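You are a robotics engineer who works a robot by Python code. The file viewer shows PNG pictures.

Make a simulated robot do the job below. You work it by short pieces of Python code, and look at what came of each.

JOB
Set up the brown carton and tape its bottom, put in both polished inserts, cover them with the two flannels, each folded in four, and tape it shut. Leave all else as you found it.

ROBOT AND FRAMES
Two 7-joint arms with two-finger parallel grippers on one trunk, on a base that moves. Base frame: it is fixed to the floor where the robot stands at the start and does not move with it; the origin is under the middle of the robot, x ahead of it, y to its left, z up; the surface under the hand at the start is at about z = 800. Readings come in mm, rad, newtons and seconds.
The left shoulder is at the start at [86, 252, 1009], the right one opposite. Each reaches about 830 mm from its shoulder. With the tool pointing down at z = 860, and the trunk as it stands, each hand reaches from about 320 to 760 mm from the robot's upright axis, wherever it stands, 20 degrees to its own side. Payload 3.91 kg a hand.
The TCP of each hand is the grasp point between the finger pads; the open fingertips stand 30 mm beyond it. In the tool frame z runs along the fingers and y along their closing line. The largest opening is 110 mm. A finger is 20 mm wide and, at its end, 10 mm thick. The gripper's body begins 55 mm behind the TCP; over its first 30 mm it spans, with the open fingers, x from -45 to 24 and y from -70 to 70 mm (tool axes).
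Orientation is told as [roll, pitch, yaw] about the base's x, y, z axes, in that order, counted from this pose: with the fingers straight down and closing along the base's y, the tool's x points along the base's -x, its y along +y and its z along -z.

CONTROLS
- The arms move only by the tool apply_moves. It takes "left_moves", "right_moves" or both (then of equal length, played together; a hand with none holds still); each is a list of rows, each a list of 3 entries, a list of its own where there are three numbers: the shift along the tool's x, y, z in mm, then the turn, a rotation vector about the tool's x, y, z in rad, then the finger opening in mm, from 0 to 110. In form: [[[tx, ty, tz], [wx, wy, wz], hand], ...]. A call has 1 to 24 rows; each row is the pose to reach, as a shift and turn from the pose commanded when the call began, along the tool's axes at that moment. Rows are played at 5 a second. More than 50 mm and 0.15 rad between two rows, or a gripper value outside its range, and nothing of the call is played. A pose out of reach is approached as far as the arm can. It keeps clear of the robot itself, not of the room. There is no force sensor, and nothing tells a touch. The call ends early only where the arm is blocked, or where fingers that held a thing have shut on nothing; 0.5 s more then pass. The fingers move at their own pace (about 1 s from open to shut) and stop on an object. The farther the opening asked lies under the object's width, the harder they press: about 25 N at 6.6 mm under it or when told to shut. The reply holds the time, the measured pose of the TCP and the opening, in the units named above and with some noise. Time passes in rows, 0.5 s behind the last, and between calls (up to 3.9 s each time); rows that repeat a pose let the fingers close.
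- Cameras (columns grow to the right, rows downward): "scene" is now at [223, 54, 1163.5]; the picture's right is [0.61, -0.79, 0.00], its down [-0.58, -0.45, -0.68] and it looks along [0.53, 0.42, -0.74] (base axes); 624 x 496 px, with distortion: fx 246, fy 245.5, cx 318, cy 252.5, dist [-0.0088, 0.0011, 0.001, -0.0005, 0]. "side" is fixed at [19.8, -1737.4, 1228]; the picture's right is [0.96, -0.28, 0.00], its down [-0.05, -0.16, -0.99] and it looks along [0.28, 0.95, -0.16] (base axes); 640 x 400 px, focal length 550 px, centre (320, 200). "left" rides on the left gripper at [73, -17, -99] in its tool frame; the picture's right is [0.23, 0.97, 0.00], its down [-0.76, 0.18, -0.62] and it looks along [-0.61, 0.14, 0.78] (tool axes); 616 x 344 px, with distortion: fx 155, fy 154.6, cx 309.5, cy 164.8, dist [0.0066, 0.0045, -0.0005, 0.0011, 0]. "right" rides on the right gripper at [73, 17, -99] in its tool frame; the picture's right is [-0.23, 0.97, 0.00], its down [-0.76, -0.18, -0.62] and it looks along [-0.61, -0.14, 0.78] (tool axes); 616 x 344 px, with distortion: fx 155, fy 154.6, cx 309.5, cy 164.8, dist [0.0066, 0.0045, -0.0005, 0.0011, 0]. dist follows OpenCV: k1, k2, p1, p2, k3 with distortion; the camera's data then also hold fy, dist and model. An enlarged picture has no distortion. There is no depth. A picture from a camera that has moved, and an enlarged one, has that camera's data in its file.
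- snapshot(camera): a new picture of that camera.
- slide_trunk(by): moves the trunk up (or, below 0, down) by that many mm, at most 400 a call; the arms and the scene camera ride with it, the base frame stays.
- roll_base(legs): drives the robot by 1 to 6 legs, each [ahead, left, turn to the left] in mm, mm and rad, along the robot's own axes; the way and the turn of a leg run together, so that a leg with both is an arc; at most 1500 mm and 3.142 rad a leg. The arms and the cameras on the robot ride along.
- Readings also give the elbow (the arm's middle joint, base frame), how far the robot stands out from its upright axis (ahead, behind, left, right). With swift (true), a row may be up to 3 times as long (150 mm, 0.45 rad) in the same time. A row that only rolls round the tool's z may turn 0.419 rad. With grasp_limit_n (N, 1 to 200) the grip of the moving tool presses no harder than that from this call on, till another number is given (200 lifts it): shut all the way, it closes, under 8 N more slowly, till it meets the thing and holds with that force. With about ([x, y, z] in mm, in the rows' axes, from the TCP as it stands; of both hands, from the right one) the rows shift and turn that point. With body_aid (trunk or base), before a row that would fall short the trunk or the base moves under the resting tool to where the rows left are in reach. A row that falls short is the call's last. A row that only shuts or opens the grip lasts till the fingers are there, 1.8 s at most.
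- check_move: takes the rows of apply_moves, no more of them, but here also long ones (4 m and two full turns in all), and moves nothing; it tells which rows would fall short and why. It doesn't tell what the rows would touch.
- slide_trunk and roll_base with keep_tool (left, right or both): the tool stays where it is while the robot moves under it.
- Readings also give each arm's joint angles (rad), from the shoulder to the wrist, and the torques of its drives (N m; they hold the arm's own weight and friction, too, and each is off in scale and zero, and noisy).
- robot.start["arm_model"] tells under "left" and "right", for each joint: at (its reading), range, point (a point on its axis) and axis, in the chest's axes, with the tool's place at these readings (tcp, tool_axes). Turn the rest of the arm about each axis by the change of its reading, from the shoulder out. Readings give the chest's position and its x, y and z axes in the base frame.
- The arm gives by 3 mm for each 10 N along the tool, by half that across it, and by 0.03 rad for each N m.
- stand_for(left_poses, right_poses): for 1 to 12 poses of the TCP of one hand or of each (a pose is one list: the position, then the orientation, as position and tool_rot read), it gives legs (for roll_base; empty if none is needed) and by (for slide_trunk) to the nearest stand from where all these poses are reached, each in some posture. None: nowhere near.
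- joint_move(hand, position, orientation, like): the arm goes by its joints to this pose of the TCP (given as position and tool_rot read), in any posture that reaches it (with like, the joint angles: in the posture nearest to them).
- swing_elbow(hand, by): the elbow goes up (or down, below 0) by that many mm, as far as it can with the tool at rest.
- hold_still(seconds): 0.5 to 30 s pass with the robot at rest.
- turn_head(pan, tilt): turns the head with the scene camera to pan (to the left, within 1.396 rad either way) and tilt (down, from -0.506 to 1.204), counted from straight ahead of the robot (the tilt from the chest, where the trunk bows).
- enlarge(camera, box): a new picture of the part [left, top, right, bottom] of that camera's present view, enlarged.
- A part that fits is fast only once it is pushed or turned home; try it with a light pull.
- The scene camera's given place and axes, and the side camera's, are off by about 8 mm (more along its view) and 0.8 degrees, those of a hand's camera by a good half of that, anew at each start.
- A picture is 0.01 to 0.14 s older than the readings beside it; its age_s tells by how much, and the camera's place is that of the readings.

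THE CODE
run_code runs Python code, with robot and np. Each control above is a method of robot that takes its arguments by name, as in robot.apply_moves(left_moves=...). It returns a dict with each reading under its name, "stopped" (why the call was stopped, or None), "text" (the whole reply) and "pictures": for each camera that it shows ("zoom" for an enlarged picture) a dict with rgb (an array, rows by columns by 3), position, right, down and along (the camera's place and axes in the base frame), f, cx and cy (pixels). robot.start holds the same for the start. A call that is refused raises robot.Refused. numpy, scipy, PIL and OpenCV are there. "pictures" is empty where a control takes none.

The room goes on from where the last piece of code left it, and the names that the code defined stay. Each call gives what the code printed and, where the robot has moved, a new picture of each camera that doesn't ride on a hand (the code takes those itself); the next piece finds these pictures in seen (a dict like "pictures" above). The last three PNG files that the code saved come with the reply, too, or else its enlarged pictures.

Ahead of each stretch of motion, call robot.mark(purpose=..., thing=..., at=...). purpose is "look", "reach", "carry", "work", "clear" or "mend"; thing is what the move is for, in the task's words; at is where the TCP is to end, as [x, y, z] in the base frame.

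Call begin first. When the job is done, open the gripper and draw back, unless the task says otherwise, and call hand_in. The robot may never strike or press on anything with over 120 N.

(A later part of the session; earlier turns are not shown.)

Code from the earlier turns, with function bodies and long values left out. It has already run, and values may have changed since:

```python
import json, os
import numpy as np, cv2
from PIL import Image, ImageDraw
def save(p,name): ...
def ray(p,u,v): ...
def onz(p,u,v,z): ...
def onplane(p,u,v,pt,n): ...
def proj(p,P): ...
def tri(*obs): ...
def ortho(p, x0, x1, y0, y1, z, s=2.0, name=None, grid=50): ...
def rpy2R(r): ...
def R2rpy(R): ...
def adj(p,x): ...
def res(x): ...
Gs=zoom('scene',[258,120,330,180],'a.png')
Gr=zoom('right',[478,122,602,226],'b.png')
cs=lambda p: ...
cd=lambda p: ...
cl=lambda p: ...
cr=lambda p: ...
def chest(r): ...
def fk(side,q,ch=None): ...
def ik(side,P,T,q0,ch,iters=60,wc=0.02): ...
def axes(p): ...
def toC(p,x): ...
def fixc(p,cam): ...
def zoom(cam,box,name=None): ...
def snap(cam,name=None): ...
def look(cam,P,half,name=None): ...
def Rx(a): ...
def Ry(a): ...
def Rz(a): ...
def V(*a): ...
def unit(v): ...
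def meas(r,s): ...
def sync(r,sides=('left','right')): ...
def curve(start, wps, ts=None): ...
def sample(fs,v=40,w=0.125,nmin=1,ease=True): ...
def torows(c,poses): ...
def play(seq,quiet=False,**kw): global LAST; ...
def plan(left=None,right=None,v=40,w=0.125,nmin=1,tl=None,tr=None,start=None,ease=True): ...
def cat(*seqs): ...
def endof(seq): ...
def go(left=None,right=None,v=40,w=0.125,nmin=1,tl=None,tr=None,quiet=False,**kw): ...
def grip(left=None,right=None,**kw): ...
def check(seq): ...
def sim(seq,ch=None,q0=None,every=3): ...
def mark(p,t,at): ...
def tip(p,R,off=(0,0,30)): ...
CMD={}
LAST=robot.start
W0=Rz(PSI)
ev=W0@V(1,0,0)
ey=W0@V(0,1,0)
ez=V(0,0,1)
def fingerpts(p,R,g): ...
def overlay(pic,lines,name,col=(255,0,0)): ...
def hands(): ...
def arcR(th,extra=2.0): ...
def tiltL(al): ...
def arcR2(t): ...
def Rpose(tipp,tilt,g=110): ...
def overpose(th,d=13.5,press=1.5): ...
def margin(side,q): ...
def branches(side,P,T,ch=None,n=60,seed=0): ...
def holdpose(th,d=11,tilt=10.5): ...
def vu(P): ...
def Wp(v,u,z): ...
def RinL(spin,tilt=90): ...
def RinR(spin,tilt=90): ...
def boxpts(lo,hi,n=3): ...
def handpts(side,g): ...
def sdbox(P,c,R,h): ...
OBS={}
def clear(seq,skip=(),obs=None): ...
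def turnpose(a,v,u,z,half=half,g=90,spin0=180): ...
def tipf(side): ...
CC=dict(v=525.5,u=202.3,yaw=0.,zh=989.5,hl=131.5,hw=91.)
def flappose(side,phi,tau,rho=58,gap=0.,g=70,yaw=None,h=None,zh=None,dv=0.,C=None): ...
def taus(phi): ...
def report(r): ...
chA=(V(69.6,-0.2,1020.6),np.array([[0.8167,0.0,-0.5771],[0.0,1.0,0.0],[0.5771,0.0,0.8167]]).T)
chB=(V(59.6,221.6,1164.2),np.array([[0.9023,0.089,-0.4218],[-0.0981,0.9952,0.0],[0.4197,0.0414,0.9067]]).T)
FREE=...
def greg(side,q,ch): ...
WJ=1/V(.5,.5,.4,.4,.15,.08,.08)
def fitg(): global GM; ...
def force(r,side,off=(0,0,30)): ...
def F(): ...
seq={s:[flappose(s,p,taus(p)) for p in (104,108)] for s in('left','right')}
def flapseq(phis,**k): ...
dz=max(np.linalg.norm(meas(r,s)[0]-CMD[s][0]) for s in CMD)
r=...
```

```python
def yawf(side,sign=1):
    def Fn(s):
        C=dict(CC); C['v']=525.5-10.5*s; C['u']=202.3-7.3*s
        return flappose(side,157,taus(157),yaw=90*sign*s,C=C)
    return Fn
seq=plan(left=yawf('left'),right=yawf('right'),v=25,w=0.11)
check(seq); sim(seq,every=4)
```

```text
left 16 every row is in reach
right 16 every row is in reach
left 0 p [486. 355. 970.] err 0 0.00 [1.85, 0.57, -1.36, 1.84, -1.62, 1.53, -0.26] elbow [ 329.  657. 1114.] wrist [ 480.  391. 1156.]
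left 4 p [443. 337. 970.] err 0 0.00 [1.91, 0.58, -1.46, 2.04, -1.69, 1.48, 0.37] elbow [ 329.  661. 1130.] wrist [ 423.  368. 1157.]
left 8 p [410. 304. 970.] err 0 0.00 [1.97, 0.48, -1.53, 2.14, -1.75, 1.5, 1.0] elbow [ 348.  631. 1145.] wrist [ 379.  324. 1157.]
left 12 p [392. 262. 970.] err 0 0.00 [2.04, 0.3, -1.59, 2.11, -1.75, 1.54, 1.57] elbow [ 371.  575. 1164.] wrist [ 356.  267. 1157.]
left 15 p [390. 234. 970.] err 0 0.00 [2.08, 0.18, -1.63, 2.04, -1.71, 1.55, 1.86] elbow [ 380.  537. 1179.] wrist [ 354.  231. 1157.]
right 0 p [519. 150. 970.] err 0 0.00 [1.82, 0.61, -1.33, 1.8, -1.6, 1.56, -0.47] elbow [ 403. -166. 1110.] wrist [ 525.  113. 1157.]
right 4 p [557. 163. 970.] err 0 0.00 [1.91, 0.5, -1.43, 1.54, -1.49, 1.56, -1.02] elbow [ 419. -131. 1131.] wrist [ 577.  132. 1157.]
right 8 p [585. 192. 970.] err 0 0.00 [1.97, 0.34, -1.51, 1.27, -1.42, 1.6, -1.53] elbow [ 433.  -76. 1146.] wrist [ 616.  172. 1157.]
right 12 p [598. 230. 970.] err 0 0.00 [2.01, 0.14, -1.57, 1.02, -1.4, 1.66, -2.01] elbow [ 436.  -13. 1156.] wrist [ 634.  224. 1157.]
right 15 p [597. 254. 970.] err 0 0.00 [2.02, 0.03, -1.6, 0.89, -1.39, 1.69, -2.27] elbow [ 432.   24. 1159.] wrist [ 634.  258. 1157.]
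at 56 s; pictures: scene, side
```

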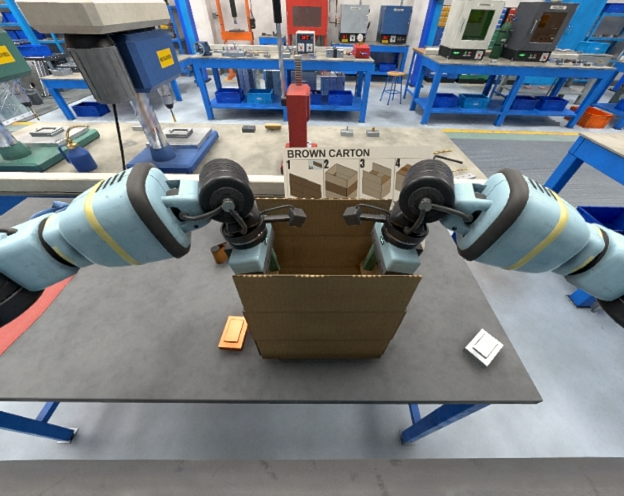

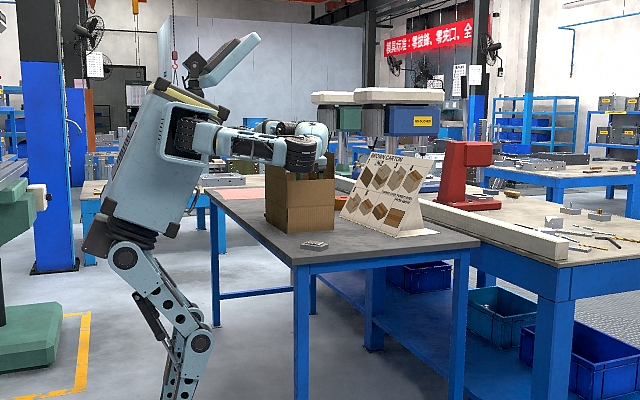

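```python
print(LAST['left_elbow'],LAST['right_elbow'])
mark('work','brown carton',CMD['right'][0])
r=robot.swing_elbow(hand='right',by=85); report(r)
r=robot.swing_elbow(hand='left',by=85); report(r); print(r['left_elbow'],r['right_elbow']); print(r['text'][-300:])
def yawf(side,sign=1):
    def Fn(s):
        C=dict(CC); C['v']=525.5-10.5*s; C['u']=202.3-7.3*s
        ph=np.interp(s,[0,0.3,1],[157,146,146])
        return flappose(side,ph,11.5,yaw=90*sign*s,C=C)
    return Fn
seq=plan(left=yawf('left'),right=yawf('right'),v=25,w=0.11)
check(seq)
Zb=look('side',Wp(530,150,1050),190,'b.png')
```

```text
[330.9, 653.9, 1109.1] [400.9, -169.0, 1103.9]
left at [492.9 355.3 971.7] gap 71.0 dev [-0.2 -0.6  1.5] rotdev [-3.3 -2.3 -0.1] q [1.83, 0.56, -1.34, 1.81, -1.62, 1.55, -0.34]
right at [512.8 149.4 971.2] gap 71.2 dev [-0.6  0.1  1. ] rotdev [0.5 0.1 0.1] q [2.13, 0.64, -1.71, 1.83, -1.42, 1.3, -0.4]
left at [492.6 355.2 971.3] gap 71.0 dev [-0.5 -0.7  1.1] rotdev [-5.2 -3.5 -0.9] q [2.14, 0.57, -1.74, 1.81, -1.41, 1.26, -0.36]
right at [512.7 149.3 971.3] gap 71.2 dev [-0.7 -0.   1.1] rotdev [3.5 0.3 0.1] q [2.13, 0.64, -1.71, 1.84, -1.42, 1.29, -0.4]
[331.0, 656.0, 1190.0] [402.1, -172.9, 1183.9]
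172.9, 1183.9]
trunk travel left (down, up): [-417.0, 97.0]
robot x, y, heading: [18.8, 220.6, 0.102]
stands out: [540.0, 280.0, 470.0, 490.0]
chest position: [59.6, 221.6, 1163.7]
chest axes: [[0.902, 0.089, -0.4225], [-0.0982, 0.9952, 0.0001], [0.4205, 0.0414, 0.9064]]
head pan, tilt: [0.0, 0.799]
left 16 every row is in reach
right 16 every row is in reach
at 58 s; pictures: scene, side, b.png
```

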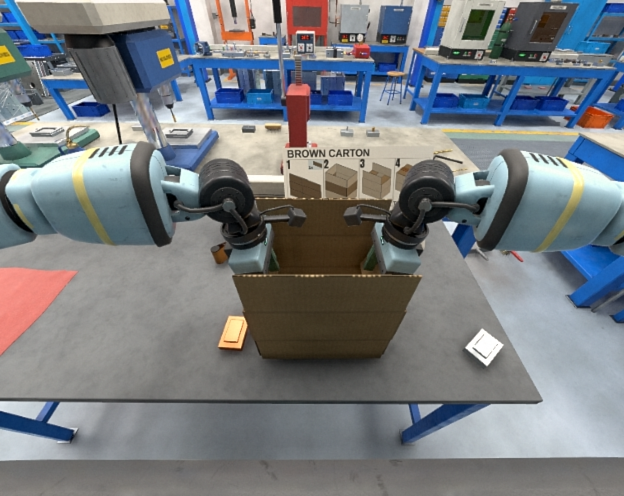

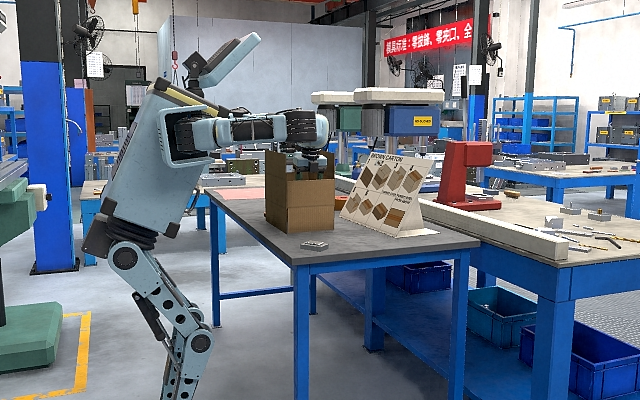

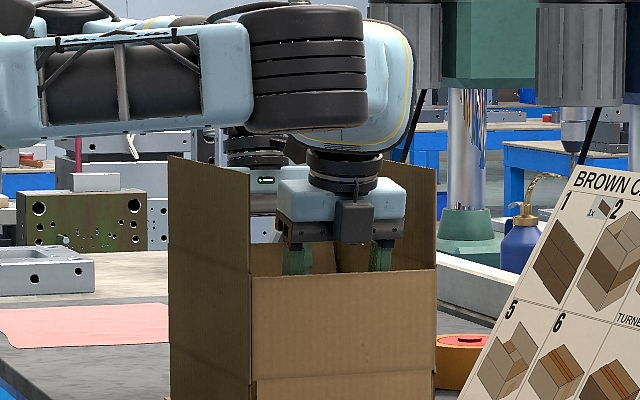

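```python
mark('carry','brown carton',seq['right'][-1][0])
r=play(seq); F(); print(r['left_elbow'],r['right_elbow'])
Z=look('scene',Wp(500,200,940),220,'a.png'); Zb=look('side',Wp(515,150,980),210,'b.png'); snap('left','c.png');
```

```text
rows 16
left at [398.1 234.6 978.9] gap 71.0 dev [-0.2 -0.4  1.8] rotdev [ 2.5 -5.1 -2.7] q [2.28, 0.16, -1.78, 2.02, -1.6, 1.37, 1.85]
right at [587.5 253.3 978.7] gap 71.2 dev [-1.2 -0.4  1.6] rotdev [-5.   0.8 -0.7] q [2.06, 0.06, -1.64, 0.96, -1.33, 1.67, -2.24]
F ('left', array([1.1, 0.3, 2.2])) ('right', array([-1.2, -2. ,  0.5]))
[372.0, 530.0, 1238.0] [432.9, 16.9, 1169.8]
at 62 s; pictures: scene, side, a.png, b.png, c.png
```

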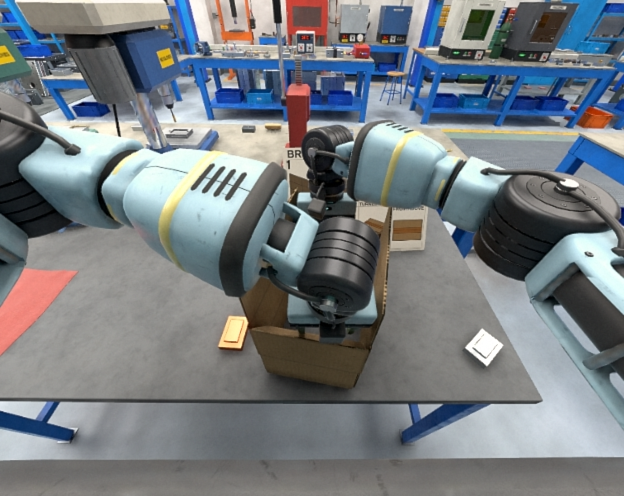

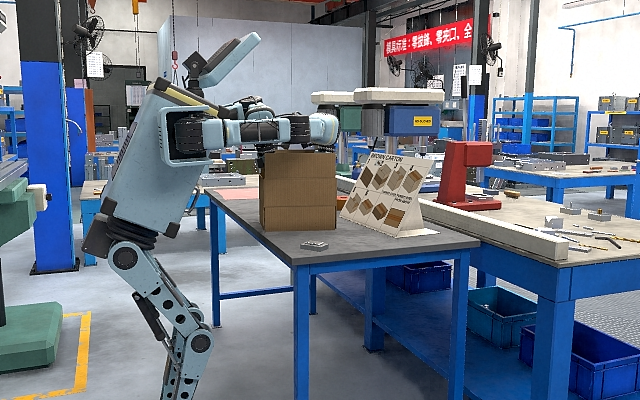

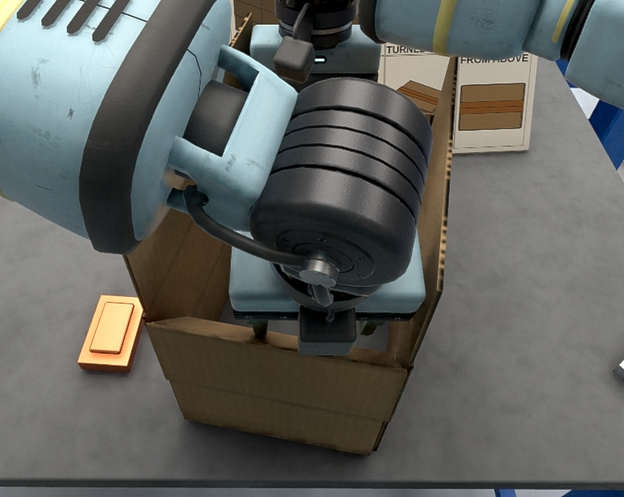

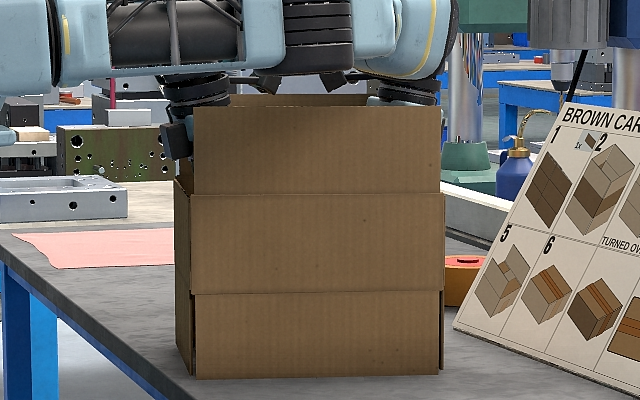

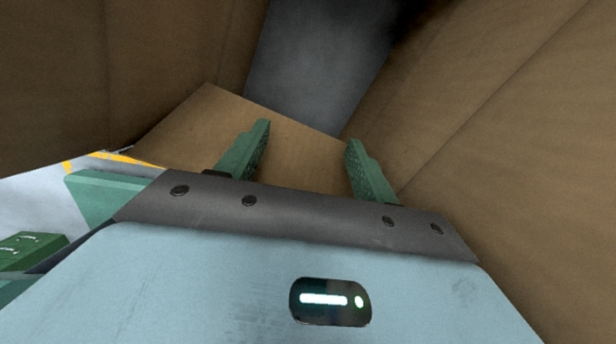

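```python
a=vu(onz(Z,186,420,803)); b=vu(onz(Z,372,455,803)); print(a,b,np.degrees(np.arctan2(*(a-b)[:2])))
P1=vu(onz(Zb,196,378,801.5)); P2=vu(onz(Zb,439,374,801.5)); print(P1,P2)
print([vu(tri((Z,*s),(Zb,*d))[0]) for s,d in [((374,455),(196,378)),((407,369),(191,196)),((146,321),(175,180)),((443,272),(193,106)),((458,58),(440,107))]])
```

```text
[401.1 316.9 803. ] [371.2 144.4 803. ] 9.831002126495777
[376.4 151.1 801.5] [620.2  78.8 801.5]
[array([372.6, 142.2, 803.2]), array([370.8, 142.6, 992.8]), array([403.9, 320.2, 989.8]), array([ 377.8,  138.1, 1087.7]), array([ 612.8,   74.4, 1075.9])]
at 62 s; pictures: none, as the robot has not moved
```

```python
def yaw2(side):
    def Fn(s):
        C=dict(CC); C['v']=515+2*s; C['u']=195-25*s
        return flappose(side,146+4*min(1,3*s),11.5,yaw=90+19*s,C=C)
    return Fn
seq=plan(left=yaw2('left'),right=yaw2('right'),v=20,w=0.09)
check(seq)
mark('carry','brown carton',seq['right'][-1][0])
r=play(seq); F(); print(r['left_elbow'],r['right_elbow'])
Z=look('scene',Wp(500,180,940),220,'a.png'); Zb=look('side',Wp(515,150,980),210,'b.png'); snap('right','c.png');
```

```text
left 5 every row is in reach
right 5 every row is in reach
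rows 5
left at [407.7 178.2 975.9] gap 71.0 dev [-0.7 -0.4  1.5] rotdev [ 4.1  0.5 -3. ] q [2.25, -0.04, -1.76, 1.79, -1.54, 1.44, 2.14]
right at [586.7 259.8 975.7] gap 71.2 dev [-0.8 -0.8  1.3] rotdev [-4.1 -0.5 -2.6] q [2.06, 0.0, -1.65, 0.91, -1.37, 1.71, -2.56]
F ('left', array([1.4, 0.9, 1.8])) ('right', array([-0.9, -1.7,  1. ]))
[378.1, 463.0, 1231.0] [431.0, 33.2, 1168.9]
at 63 s; pictures: scene, side, a.png, b.png, c.png
```

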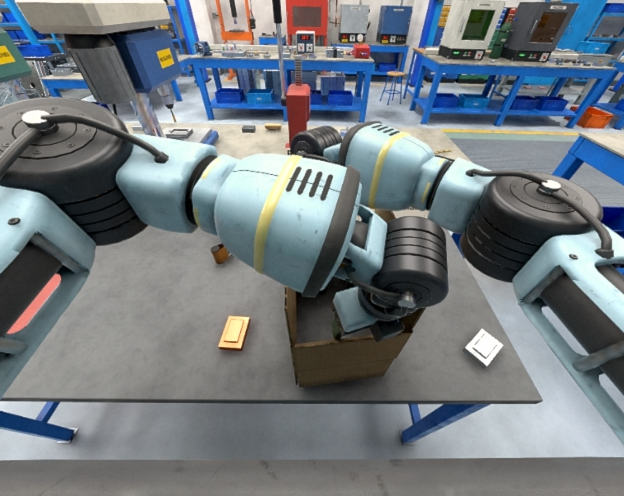

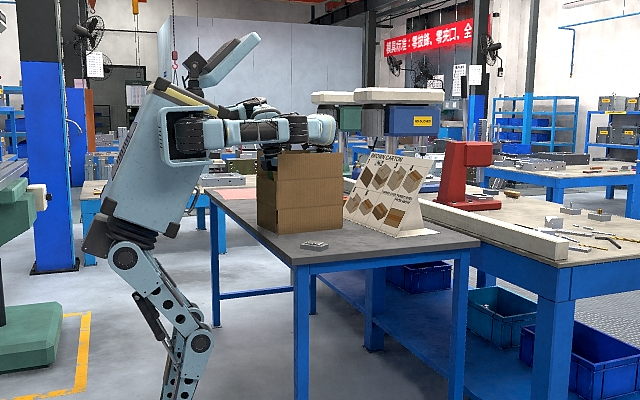

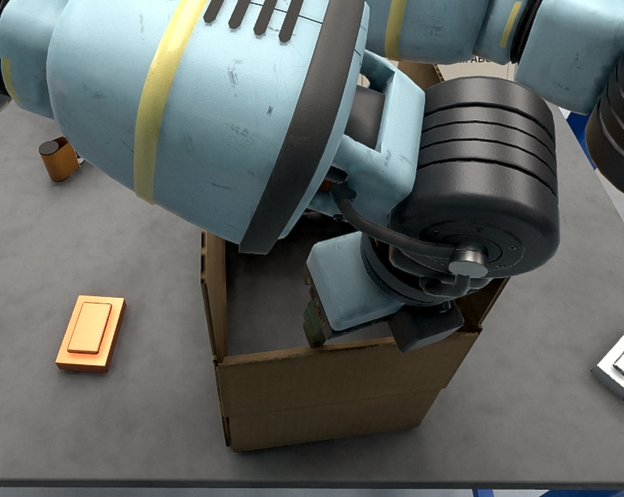

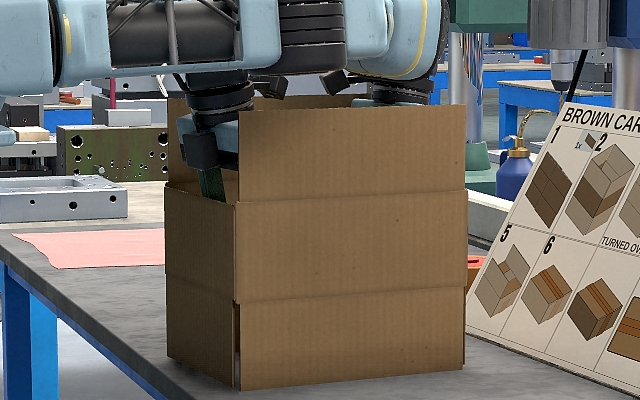

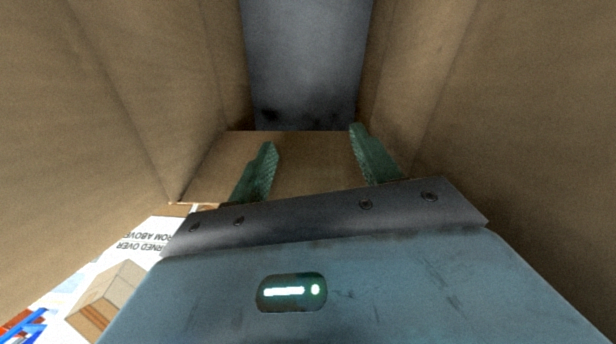

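```python
pts=[vu(tri((Z,*s),(Zb,*d))[0]) for s,d in [((218,364),(165,185)),((479,334),(236,203))]]
print(pts)
print('feet',vu(onz(Z,234,451,803)),vu(onz(Z,418,427,803)), vu(onz(Zb,240,392,801.5)),vu(onz(Zb,463,368,801.5)))
Rc=snap('right'); print('far flap hinge ends',vu(onz(Rc,176,203,991)))
nl,nr=pts; yaw=np.degrees(np.arctan2((nl-nr)[1],(nl-nr)[0])); print('near wall dir',yaw,np.linalg.norm(nl-nr))
fr=vu(onplane(Zb,465,191,Wp(0,nr[1]+28,0),ey)); print(fr)
```

```text
[array([373.4, 251.9, 992.5]), array([396.5,  73.4, 992. ])]
feet [374.5 249.4 803. ] [395.   77.7 803. ] [399.6  71.7 801.5] [655.9  97.5 801.5]
far flap hinge ends [654.7  95.4 991. ]
near wall dir 97.38305461498528 179.9929610215394
[658.2 101.4 990.9]
at 63 s; pictures: none, as the robot has not moved
```

```python
CC.update(v=515.3,u=176.4,yaw=96.3,hl=130.5,zh=990.)
wp={s:[flappose(s,135,17),flappose(s,112,25),flappose(s,92,27),flappose(s,80,28)] for s in('left','right')}
seq=plan(left=wp['left'],right=wp['right'],v=14,w=0.08)
clear(seq,obs={'t':OBS['table']})
mark('clear','short flaps',seq['right'][-1][0])
r=play(seq); F()
Lc=snap('left','a.png'); Rc=snap('right','b.png'); Z=look('scene',Wp(420,180,990),120,'c.png')
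```

```text
left {}
right {}
hand-hand 8 1
rows 9
left at [ 408.3  207.9 1033.1] gap 71.0 dev [-0.8  0.3  0.8] rotdev [-6.4  0.4  0.6] q [2.43, 0.03, -1.75, 2.02, -1.69, 1.48, 2.1]
right at [ 581.8  243.9 1033. ] gap 71.2 dev [-0.4 -0.2  0.7] rotdev [-1.8 -0.1 -0.8] q [2.13, -0.17, -1.79, 0.44, -1.06, 2.01, -2.6]
F ('left', array([ 0.1, -0.3,  0. ])) ('right', array([-0.4, -1.1, -1.9]))
at 66 s; pictures: scene, side, a.png, b.png, c.png
```

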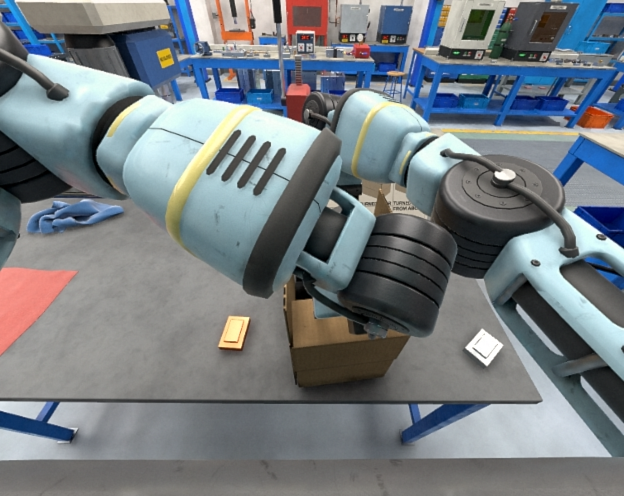

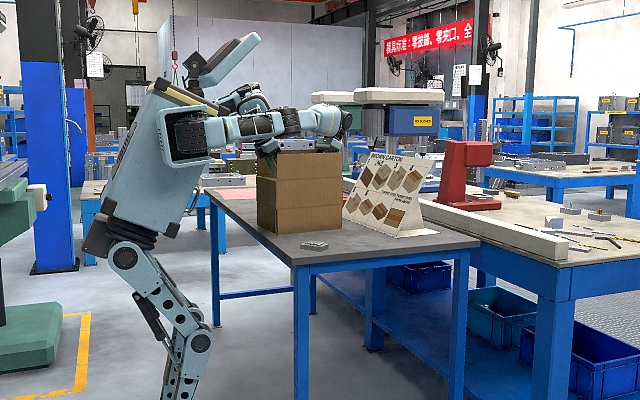

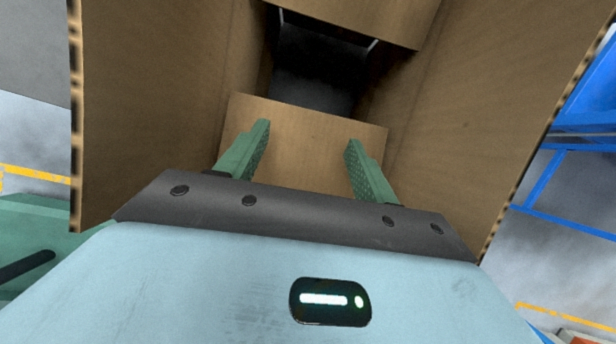

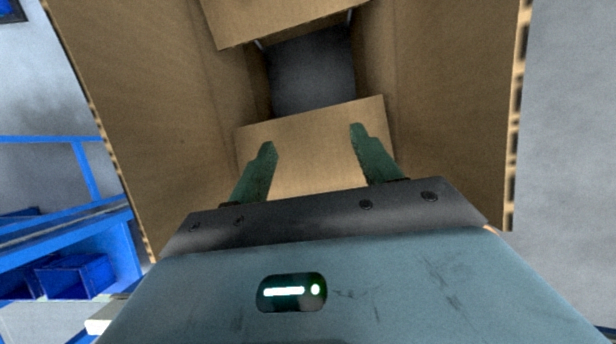

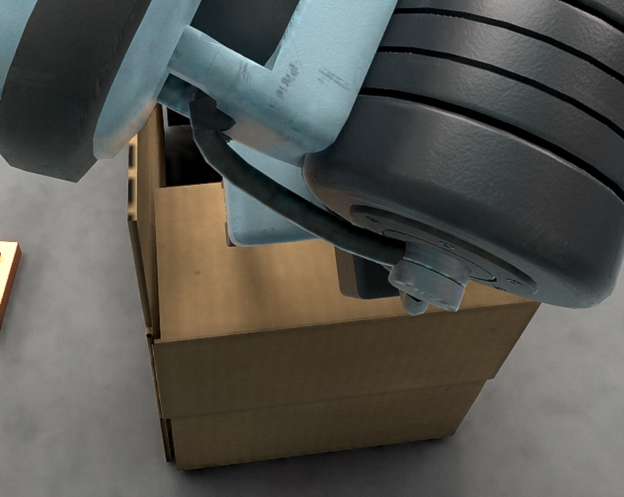

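```python
for n,o in [('near flap, left corner',[(Lc,389,128),(Rc,219,50),(Z,157,189)]),('near flap left (alt)',[(Lc,231,92),(Z,157,189)]),('far flap',[(Lc,418,51),(Rc,236,128)]),('far flap alt',[(Lc,418,51),(Rc,383,95)]),('near alt',[(Lc,231,92),(Rc,219,50)])]:
    P,e=tri(*o); print(n,vu(P),e)
```

```text
near flap, left corner [ 469.7  174.1 1046.6] [45.6, 65.1, 91.5]
near flap left (alt) [461.8 256.9 974.3] [3.0, 3.0]
far flap [565.2  88.5 975.9] [6.2, 6.2]
far flap alt [ 530.6  183.5 1086.1] [56.2, 56.2]
near alt [ 492.   181.5 1078.4] [54.2, 54.2]
at 66 s; pictures: none, as the robot has not moved
```

```python
def cart_obs(C,up=True):
    o={}; Y=Rz(C['yaw'])@W0; c=Wp(C['v'],C['u'],0); a=Y@V(1,0,0); b=Y@V(0,1,0)   # b along the length, a across
    zt=C['zh']+2
    o['box']=(c+ez*(801.5+zt)/2,Y,V(92,133,(zt-801.5)/2))
    if up:
        for sg in(-1,1): o['lf%d'%sg]=(c+a*sg*90+ez*(zt+46),Y,V(2,128,46))
    return o
for k in('longN','longF','wallL','wallR'): OBS.pop(k,None)
def ringpose(side,yaw,r,ztip,tau,g):
    Y=Rz(yaw); inn=Y@(-ey if side=='left' else ey); R=Y@(RinL(90,tau) if side=='left' else RinR(90,tau))
    return [tip(Wp(CC['v'],CC['u'],ztip)-inn*r,R),R,g]
YL=6.3
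def lf(side,phi,tau,gap=0.,rho=56,g=90): return flappose(side,phi,tau,rho=rho,gap=gap,g=g,yaw=YL,h=90,zh=993.)
wp={s:[ringpose(s,88,68,1060,26,70),ringpose(s,70,72,1097,28,72),ringpose(s,35,100,1103,38,80),ringpose(s,12,122,1085,48,88),lf(s,0,54,gap=7)] for s in('left','right')}
s1=plan(left=wp['left'],right=wp['right'],v=40,w=0.135)
clear(s1,obs=cart_obs(CC))
phis=[3,12,25,39,53,66,78,86,90]
s2={s:[lf(s,p,np.interp(p,[0,90],[54,44])) for p in phis] for s in('left','right')}
seq=cat(s1,s2); check(seq); clear(s2,obs=cart_obs(CC,False))
```

```text
left {'box/f': (32, 0), 'lf1/f': (7, 13), 'lf-1/body': (27, 0), 'lf1/body': (15, 0)}
right {'box/f': (32, 0), 'lf-1/f': (7, 13), 'lf-1/body': (15, 0), 'lf1/body': (27, 0)}
hand-hand 38 1
left 23 every row is in reach
right 23 every row is in reach
left {'box/f': (3, 8)}
right {'box/f': (3, 8)}
hand-hand 54 8
at 66 s; pictures: scene, side
```

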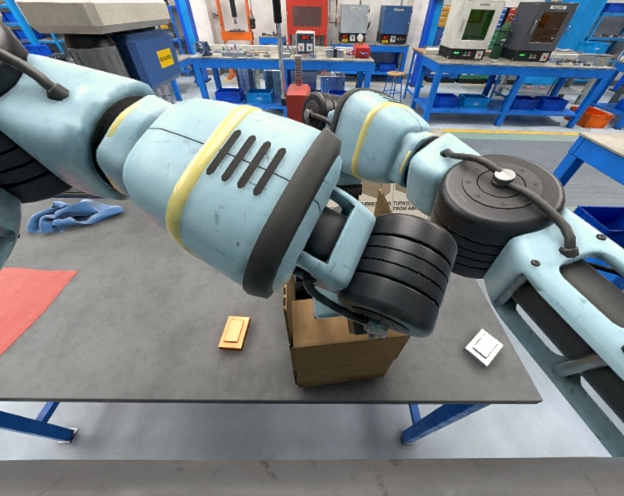

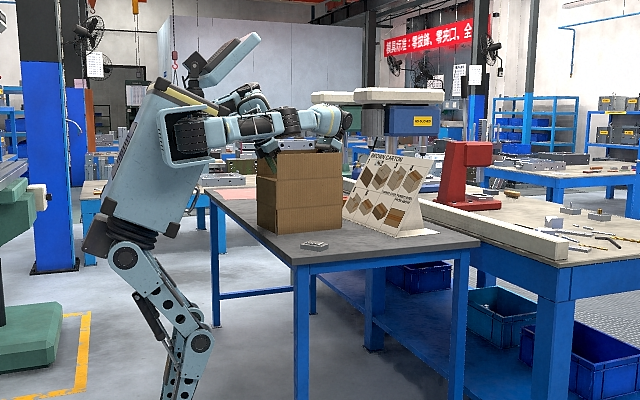

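```python
mark('reach','long flaps',s1['right'][-1][0])
r=play(s1); F()
Z=look('scene',Wp(500,176,1000),190,'a.png'); Zb=look('side',Wp(515,150,980),210,'b.png')
```

```text
rows 14
left at [ 468.4  352.6 1066.5] gap 90.8 dev [-0.5 -0.  -0.1] rotdev [-6.6 -0.2  1.9] q [1.91, 0.94, -1.38, 2.05, -1.17, 0.82, -0.49]
right at [ 522.1   99.  1068. ] gap 89.2 dev [-0.2 -0.1  1.4] rotdev [-1.2 -1.5 -1.5] q [2.19, 0.99, -1.73, 1.77, -0.64, 1.03, -1.16]
F ('left', array([-1.4,  1.1,  0.8])) ('right', array([ 0.5, -2.6,  1.5]))
at 69 s; pictures: scene, side, a.png, b.png
```

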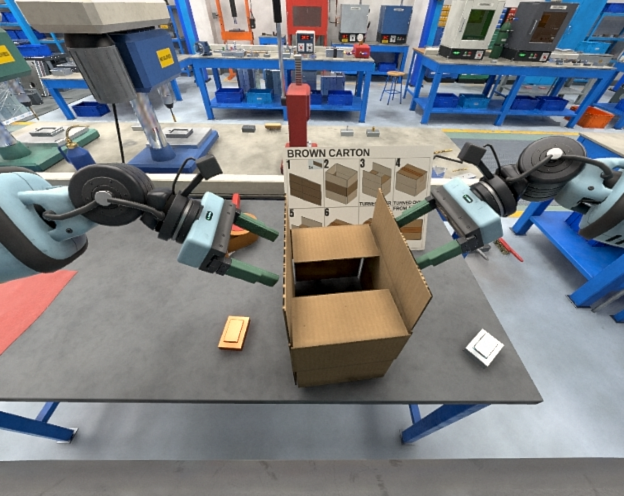

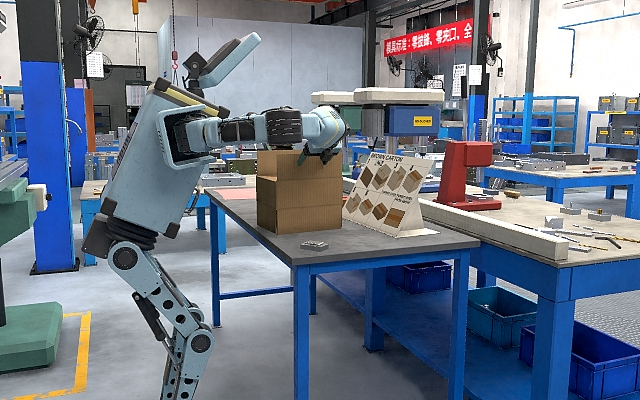

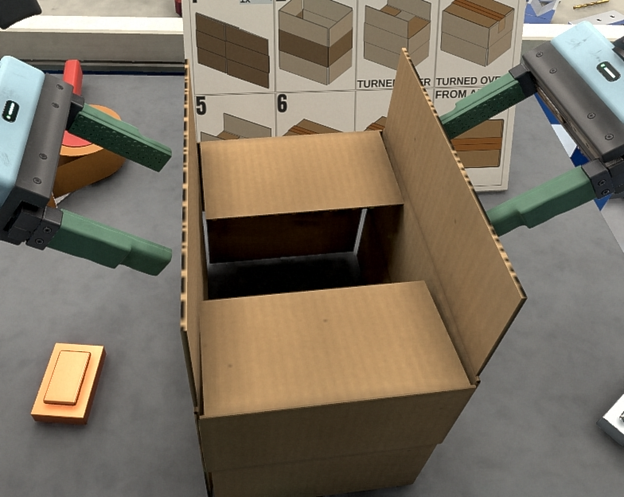

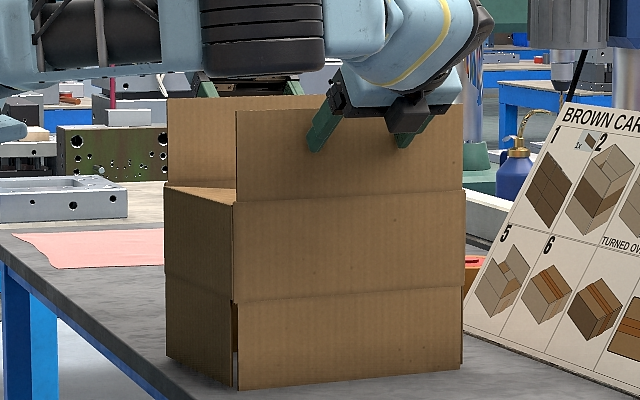

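```python
cn=[vu(onz(Z,*uv,992)) for uv in [(199,418),(476,386),(199,142),(384,130)]]; print(np.array(cn), np.mean(cn,0))
ct=[vu(onz(Z,*uv,1083)) for uv in [(184,331),(524,297),(187,61),(403,49)]]; print(np.array(ct), np.mean(ct,0))
m=np.mean(cn,0); CC['u']=(m[1]+np.mean(ct,0)[1])/2; print(CC)
s2={s:[lf(s,p,np.interp(p,[0,90],[54,44])) for p in [3,12,25,39,53,66,78,86,90]] for s in('left','right')}
mark('work','long flaps',s2['right'][-1][0])
r=play(s2); F()
Z=look('scene',Wp(500,176,1000),170,'a.png'); Zb=look('side',Wp(515,150,960),190,'b.png'); snap('right','c.png');
```

```text
[[372.2 254.2 992. ]
 [393.5  76.2 992. ]
 [636.  273.8 992. ]
 [655.9  95.6 992. ]] [514.4 174.9 992. ]
[[ 378.6  256.2 1083. ]
 [ 400.2   73.9 1083. ]
 [ 631.1  277.1 1083. ]
 [ 652.6   94.9 1083. ]] [ 515.6  175.5 1083. ]
{'v': 515.3, 'u': np.float64(175.23573094092856), 'yaw': 96.3, 'zh': 990.0, 'hl': 130.5, 'hw': 91.0}
rows 9
left at [ 483.8  279.2 1028.5] gap 90.8 dev [-0.6  0.9  4.7] rotdev [ -8.7 -12.7   1. ] q [2.0, 0.67, -1.53, 1.96, -1.42, 0.84, -0.23]
right at [ 506.7  170.1 1027.4] gap 89.0 dev [-0.3 -0.9  3.6] rotdev [ 2.3 -1.   0.7] q [2.22, 0.79, -1.83, 1.83, -0.86, 0.88, -0.93]
F ('left', array([-1.3,  5.2,  7.8])) ('right', array([ 0.4, -6.6,  7.7]))
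at 72 s; pictures: scene, side, a.png, b.png, c.png
```

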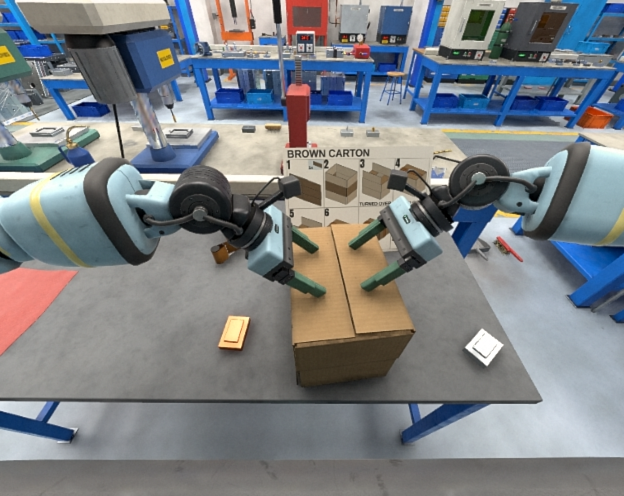

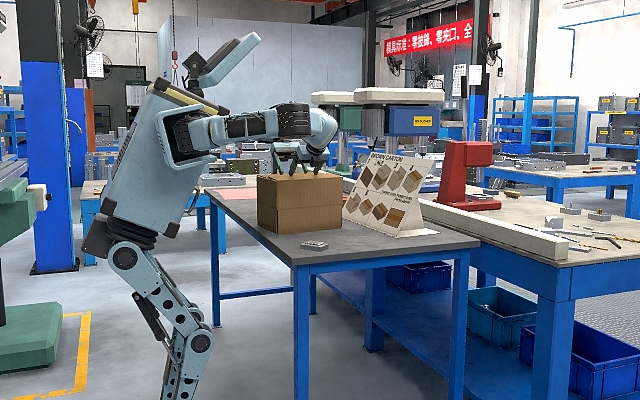

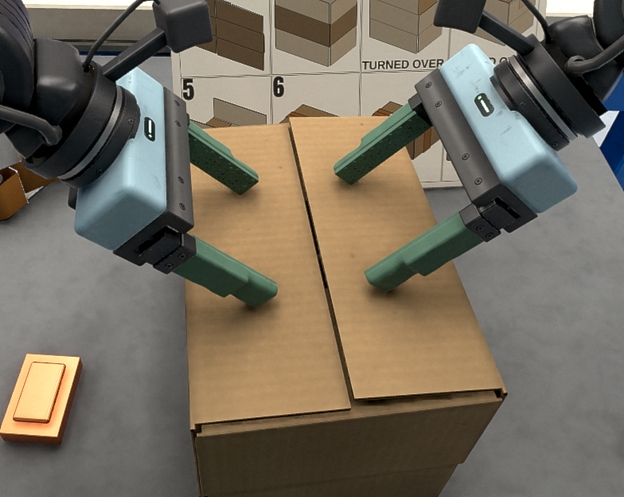

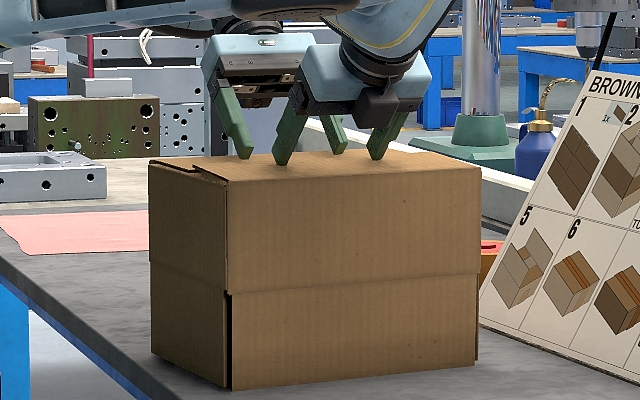

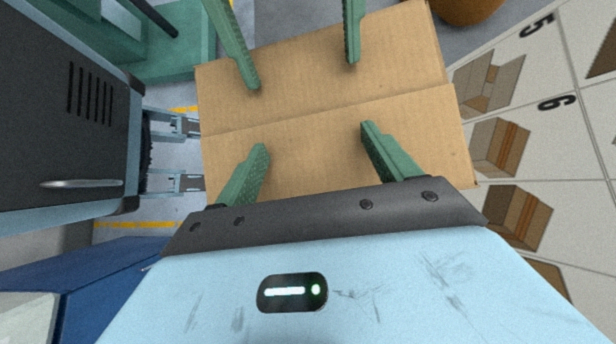

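```python
a=np.array(ortho(cs(Gs),780,1000,500,660,845,3,None,20)); b=np.array(ortho(cr(Gr),780,1000,500,660,845,3,None,20))
Image.fromarray(np.hstack([a,b])).save('a.png')
import glob
print(sorted(glob.glob('pics/*left.json'))[:12])
def loadpic(stem,cam):
    d=json.load(open(stem+'.json')); p={k:(np.array(v) if isinstance(v,list) else v) for k,v in d.items()}; p['rgb']=np.array(Image.open(stem+'.png').convert('RGB')); return p
print(open(sorted(glob.glob('pics/*left.json'))[0]).read())
for f in sorted(glob.glob('pics/*left.json')):
    d=json.load(open(f)); print(f,d.get('position'))
```

```text
['pics/000_left.json', 'pics/002_left.json', 'pics/015_left.json', 'pics/038_left.json', 'pics/044_left.json', 'pics/052_left.json', 'pics/090_left.json', 'pics/117_left.json', 'pics/126_left.json', 'pics/134_left.json', 'pics/157_left.json', 'pics/163_left.json']
{"position": [347.7, 407.0, 1144.6], "right": [-0.2194, 0.9757, 0.0022], "down": [0.7623, 0.1699, 0.6245], "along": [0.6089, 0.1388, -0.781], "f": 155.0, "cx": 309.5, "cy": 164.8, "fy": 154.6, "dist": [0.0066, 0.0045, -0.0005, 0.0011, 0], "model": "radial", "age_s": 0.024}
pics/000_left.json [347.7, 407.0, 1144.6]
pics/002_left.json [347.7, 407.0, 1144.6]
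pics/015_left.json [347.7, 407.0, 1144.6]
pics/038_left.json [324.9, 656.8, 1144.7]
pics/044_left.json [480.5, 475.3, 937.0]
pics/052_left.json [480.5, 475.3, 937.0]
pics/090_left.json [475.1, 538.1, 852.7]
pics/117_left.json [477.4, 528.5, 853.4]
pics/126_left.json [450.8, 699.7, 1005.9]
pics/134_left.json [450.7, 699.3, 1005.9]
pics/157_left.json [570.0, 489.4, 888.0]
pics/163_left.json [570.7, 489.8, 887.6]
pics/190_left.json [513.0, 324.8, 1138.8]
pics/192_left.json [513.0, 324.8, 1138.8]
pics/196_left.json [513.0, 324.8, 1138.8]
pics/208_left.json [515.5, 305.2, 1083.4]
pics/225_left.json [449.0, 256.2, 1090.8]
pics/238_left.json [424.0, 229.0, 1154.9]
at 72 s; pictures: a.png
```

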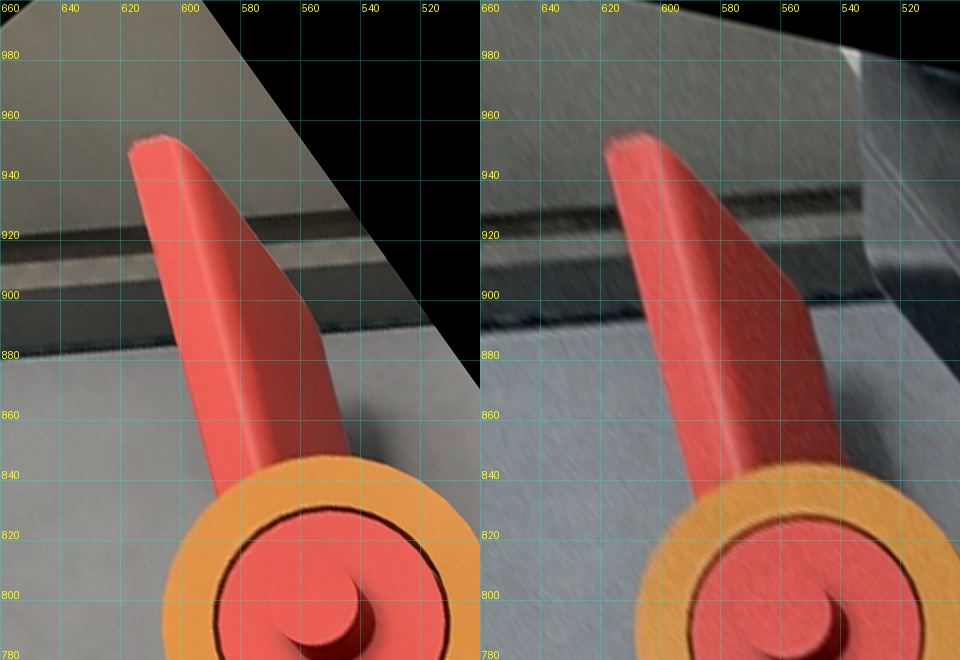

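```python
Lg=fixc(loadpic('pics/134_left','left'),'left')
a=np.array(ortho(Lg,620,1000,460,680,846,2.2,None,20)); b=np.array(ortho(Lg,620,1000,460,680,858,2.2,None,20))
Image.fromarray(np.hstack([a,b])).save('a.png')
Image.fromarray(Lg['rgb'][30:170,420:616]).resize((980,700),Image.BICUBIC).save('b.png')
```

```text
at 72 s; pictures: a.png, b.png
```

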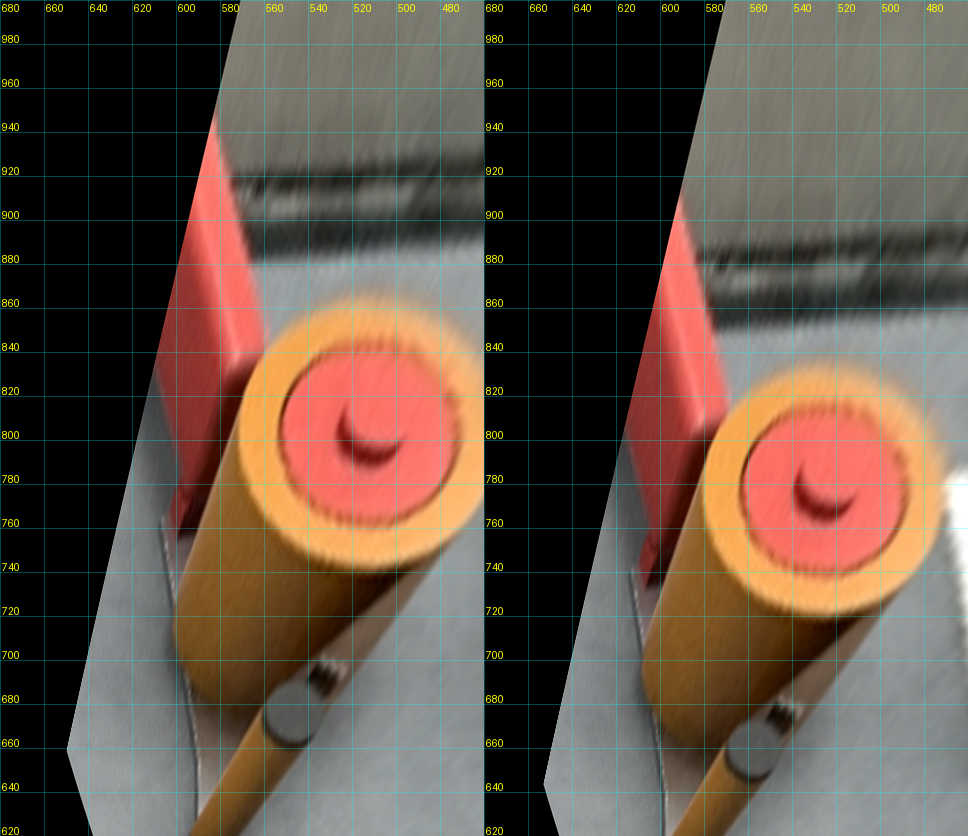

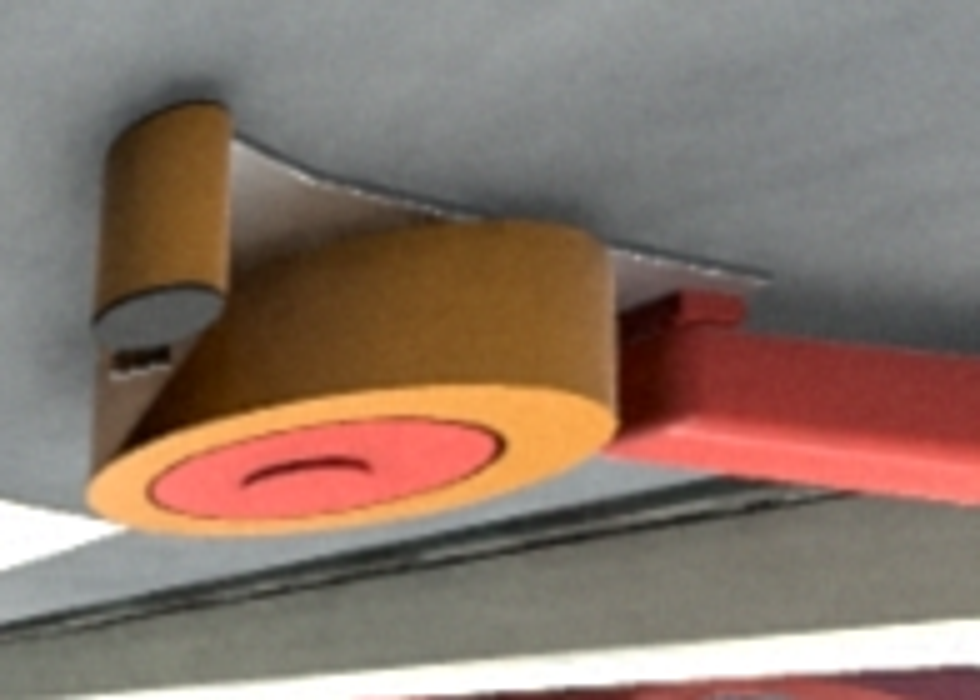

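```python
gun=r'''
# gun frame: x = up (design), y = forward, z = roller axis (towards the hand); origin roller centre
G0p=V(656,565,831.5); G0R=Rz(-25.5)
def g_(P): return G0R.T@(np.array(P,float)-G0p)
ROLL=g_((772,532,831.5)); BLADE=g_((673.8,543.2,831.5)); HB=g_((829,576.3,831.5)); HD=G0R.T@V(0.968,0.25,0)
def gunpts():
    th=np.linspace(0,2*np.pi,40); P={}
    cyl=lambda c,r,zs:np.array([[c[0]+r*np.cos(t),c[1]+r*np.sin(t),z] for t in th for z in zs])
    P['roller']=cyl((0,0),12,(-27,0,27)); P['roll']=np.vstack([cyl(ROLL,54,(-30,0,26)),cyl(ROLL,14,(33,))])
    P['blade']=np.array([BLADE+V(0,0,z) for z in(-27,0,27)])
    L=np.cross(V(0,0,1),HD); P['handle']=np.array([HB+HD*s+L*a+V(0,0,z) for s in np.linspace(0,128,14) for a in(-12,12) for z in(-16,16)])
    return P
def gunlines(p,R):
    th=np.linspace(0,2*np.pi,25); out=[]
    for c,r,zs in(((0,0),12,(-27,27)),(ROLL,54,(-25,25))):
        for z in zs: out.append([p+R@V(c[0]+r*np.cos(t),c[1]+r*np.sin(t),z) for t in th])
    out.append([p+R@(BLADE+V(0,0,z)) for z in(-26,26)])
    L=np.cross(V(0,0,1),HD)
    for z in(-16,16): out.append([p+R@(HB+HD*s+L*a+V(0,0,z)) for s,a in((0,-12),(128,-12),(128,12),(0,12),(0,-12))])
    return out
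def graspT(s=28,gam=22,dz=6.5):
    c,sn=np.cos(np.radians(gam)),np.sin(np.radians(gam))
    z=HD*sn-V(0,0,1)*c; x=HD*c+V(0,0,1)*sn
    return HB+HD*s+V(0,0,dz), np.array([x,np.cross(z,x),z]).T
def gun2tool(p,R,g=0): return [p+R@GT[0],R@GT[1],g]
def tool2gun(p,R): Rg=R@GT[1].T; return p-Rg@GT[0],Rg
def seamframe(C):
    d=Rz(C['yaw']-90)@ev; return Wp(C['v'],C['u'],0),d,np.cross(ez,d)
def gunpose(C,s,z,lean,lat=0.):
    c,d,l=seamframe(C); a=np.radians(lean)
    up=ez*np.cos(a)+d*np.sin(a); f=d*np.cos(a)-ez*np.sin(a)
    return c+d*s+l*lat+ez*z, np.array([up,f,l]).T
'''
open('gun.py','w').write(gun); exec(gun)
print(ROLL,BLADE,HB,HD); GT=graspT()
c,Cc=chest(LAST); ch2=(c+ev*150,Cc)
pg=gun2tool(G0p,G0R,60)
for m,q,el in branches('left',pg[0],pg[1],ch2)[:4]: print('grasp %.2f'%m,np.round(q,2).tolist(),np.round(vu(el)))
for s,z,ln in[(-144,945,10),(0,1008,10),(144,945,10),(144,945,-20)]:
    pt=gun2tool(*gunpose(CC,s,z,ln))
    for m,q,el in branches('left',pt[0],pt[1],ch2)[:3]: print(s,ln,np.round(vu(pt[0])),'%.2f'%m,np.round(q,2).tolist(),np.round(vu(el)))
```

```text
[118.9  20.2   0. ] [ 25.5 -12.    0. ] [151.3  84.7   0. ] [0.8 0.6 0. ]
grasp 0.82 [1.78, 0.44, -1.58, 0.86, -1.9, 1.04, 0.67] [ 554.  582. 1083.]
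grasp 0.55 [1.85, 0.44, -1.76, 0.86, 1.37, -0.97, -2.45] [ 557.  581. 1099.]
grasp 0.46 [1.52, 0.36, -0.9, 0.86, -2.4, 1.26, 0.51] [ 540.  563. 1022.]
grasp 0.32 [1.48, 0.32, -0.76, 0.86, 0.62, -1.3, -2.68] [ 537.  553. 1011.]
0 10 [ 645.  196. 1160.] 0.30 [2.02, 0.73, -1.72, 2.21, -0.92, -0.49, 0.16] [ 516.  666. 1154.]
0 10 [ 645.  196. 1160.] 0.30 [1.1, 0.4, -0.67, 2.21, -2.22, 0.49, 0.96] [460. 579. 922.]
0 10 [ 645.  196. 1160.] 0.30 [0.88, 0.02, -0.36, 2.21, 1.05, -0.89, -2.59] [416. 461. 866.]
144 10 [ 788.  212. 1097.] 0.89 [1.43, 0.51, -1.05, 1.62, -0.34, 0.24, -0.77] [ 510.  607. 1001.]
144 10 [ 788.  212. 1097.] 0.89 [1.57, 0.56, -1.26, 1.62, 0.39, 0.24, -1.38] [ 520.  621. 1037.]
144 10 [ 788.  212. 1097.] 0.89 [1.79, 0.59, -1.57, 1.62, 1.05, 0.38, -1.89] [ 534.  628. 1091.]
144 -20 [ 695.  202. 1142.] 0.61 [1.97, 0.67, -1.77, 1.9, -1.8, -0.57, 0.51] [ 528.  649. 1140.]
144 -20 [ 695.  202. 1142.] 0.61 [1.09, 0.33, -0.6, 1.9, -1.25, 0.49, -0.54] [462. 557. 915.]
144 -20 [ 695.  202. 1142.] 0.61 [1.29, 0.53, -0.9, 1.9, -0.61, 0.25, -1.02] [486. 613. 972.]
at 72 s; pictures: none, as the robot has not moved
```

```python
Z=look('scene',Wp(500,176,1000),170)
print([np.round(vu(onz(Z,*uv,996))) for uv in [(351,405),(291,121),(196,426),(503,392)]])
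def holdR(C,near,far,z,tau,zf=None):
    c,d,l=seamframe(C); A=c+d*near[0]+l*near[1]+ez*z; B=c+d*far[0]+l*far[1]+ez*(z if zf is None else zf)
    e=unit(B-A); eh=unit(V(e[0],e[1],0)); inn=np.cross(ez,eh); t=np.radians(tau)
    zt=inn*np.sin(t)-ez*np.cos(t); zt=unit(zt-e*(zt@e))
    y=e if (RinR(90,tau)[:,1]@d)>0 else -e
    R=np.array([np.cross(y,zt),y,zt]).T
    return [tip((A+B)/2,R,(-9,0,31)),R,np.linalg.norm(B-A)-10]
c,d,l=seamframe(CC); p,R,g=CMD['right']; e=p+R@V(-9,0,31)-c; print(e@d,e@l,e[2])
h0=holdR(CC,(-50,-40),(50,-40),995.3,44); print(h0[0],CMD['right'][0],np.abs(h0[1]-R).max())
wps=[holdR(CC,(-25,-44),(72,-28),996.5,48),holdR(CC,(5,-49),(96,0),996.5,52),holdR(CC,(20,-52),(108,20),995.5,55)]
seq=plan(right=wps,left=[(CMD['left'][0]-ez*1.5,)],v=14,w=0.08,tl=[1])
seq['left']=[[CMD['left'][0]-ez*1.5,CMD['left'][1],90]]*len(seq['right'])
check(seq); clear(seq,obs=cart_obs(dict(CC,zh=994),False)); print(wps[-1][2])
mark('work','long flaps',seq['right'][-1][0])
r=play(seq); F()
Z=look('scene',Wp(520,176,1000),170,'a.png'); Zb=look('side',Wp(515,150,960),190,'b.png'); snap('right','c.png');
```

```text
[array([389., 161., 996.]), array([644., 185., 996.]), array([377., 249., 996.]), array([397.,  71., 996.])]
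-2.005427537980788e-14 -39.77939983258886 995.2806601996614
[ 507.1  170.8 1023.9] [ 507.   171.  1023.8] 2.220446049250313e-16
left 10 every row is in reach
right 10 every row is in reach
left {'box/f': (-2, 0)}
right {'box/f': (-1, 9), 'box/body': (21, 9)}
hand-hand 37 6
103.70136322841509
rows 10
left at [ 484.   278.6 1028.4] gap 90.8 dev [-0.4  0.3  6.1] rotdev [-13.4 -14.4   2.7] q [1.99, 0.67, -1.53, 1.96, -1.42, 0.83, -0.23]
right at [ 575.4  210.  1023.6] gap 104.2 dev [-2.   0.5  2.9] rotdev [-7.1  5.8  4.5] q [1.99, 0.25, -1.64, 0.8, -0.6, 1.74, -1.76]
F ('left', array([0.2, 2.5, 9.9])) ('right', array([-1. , -1.6,  3. ]))
at 74 s; pictures: scene, side, a.png, b.png, c.png
```

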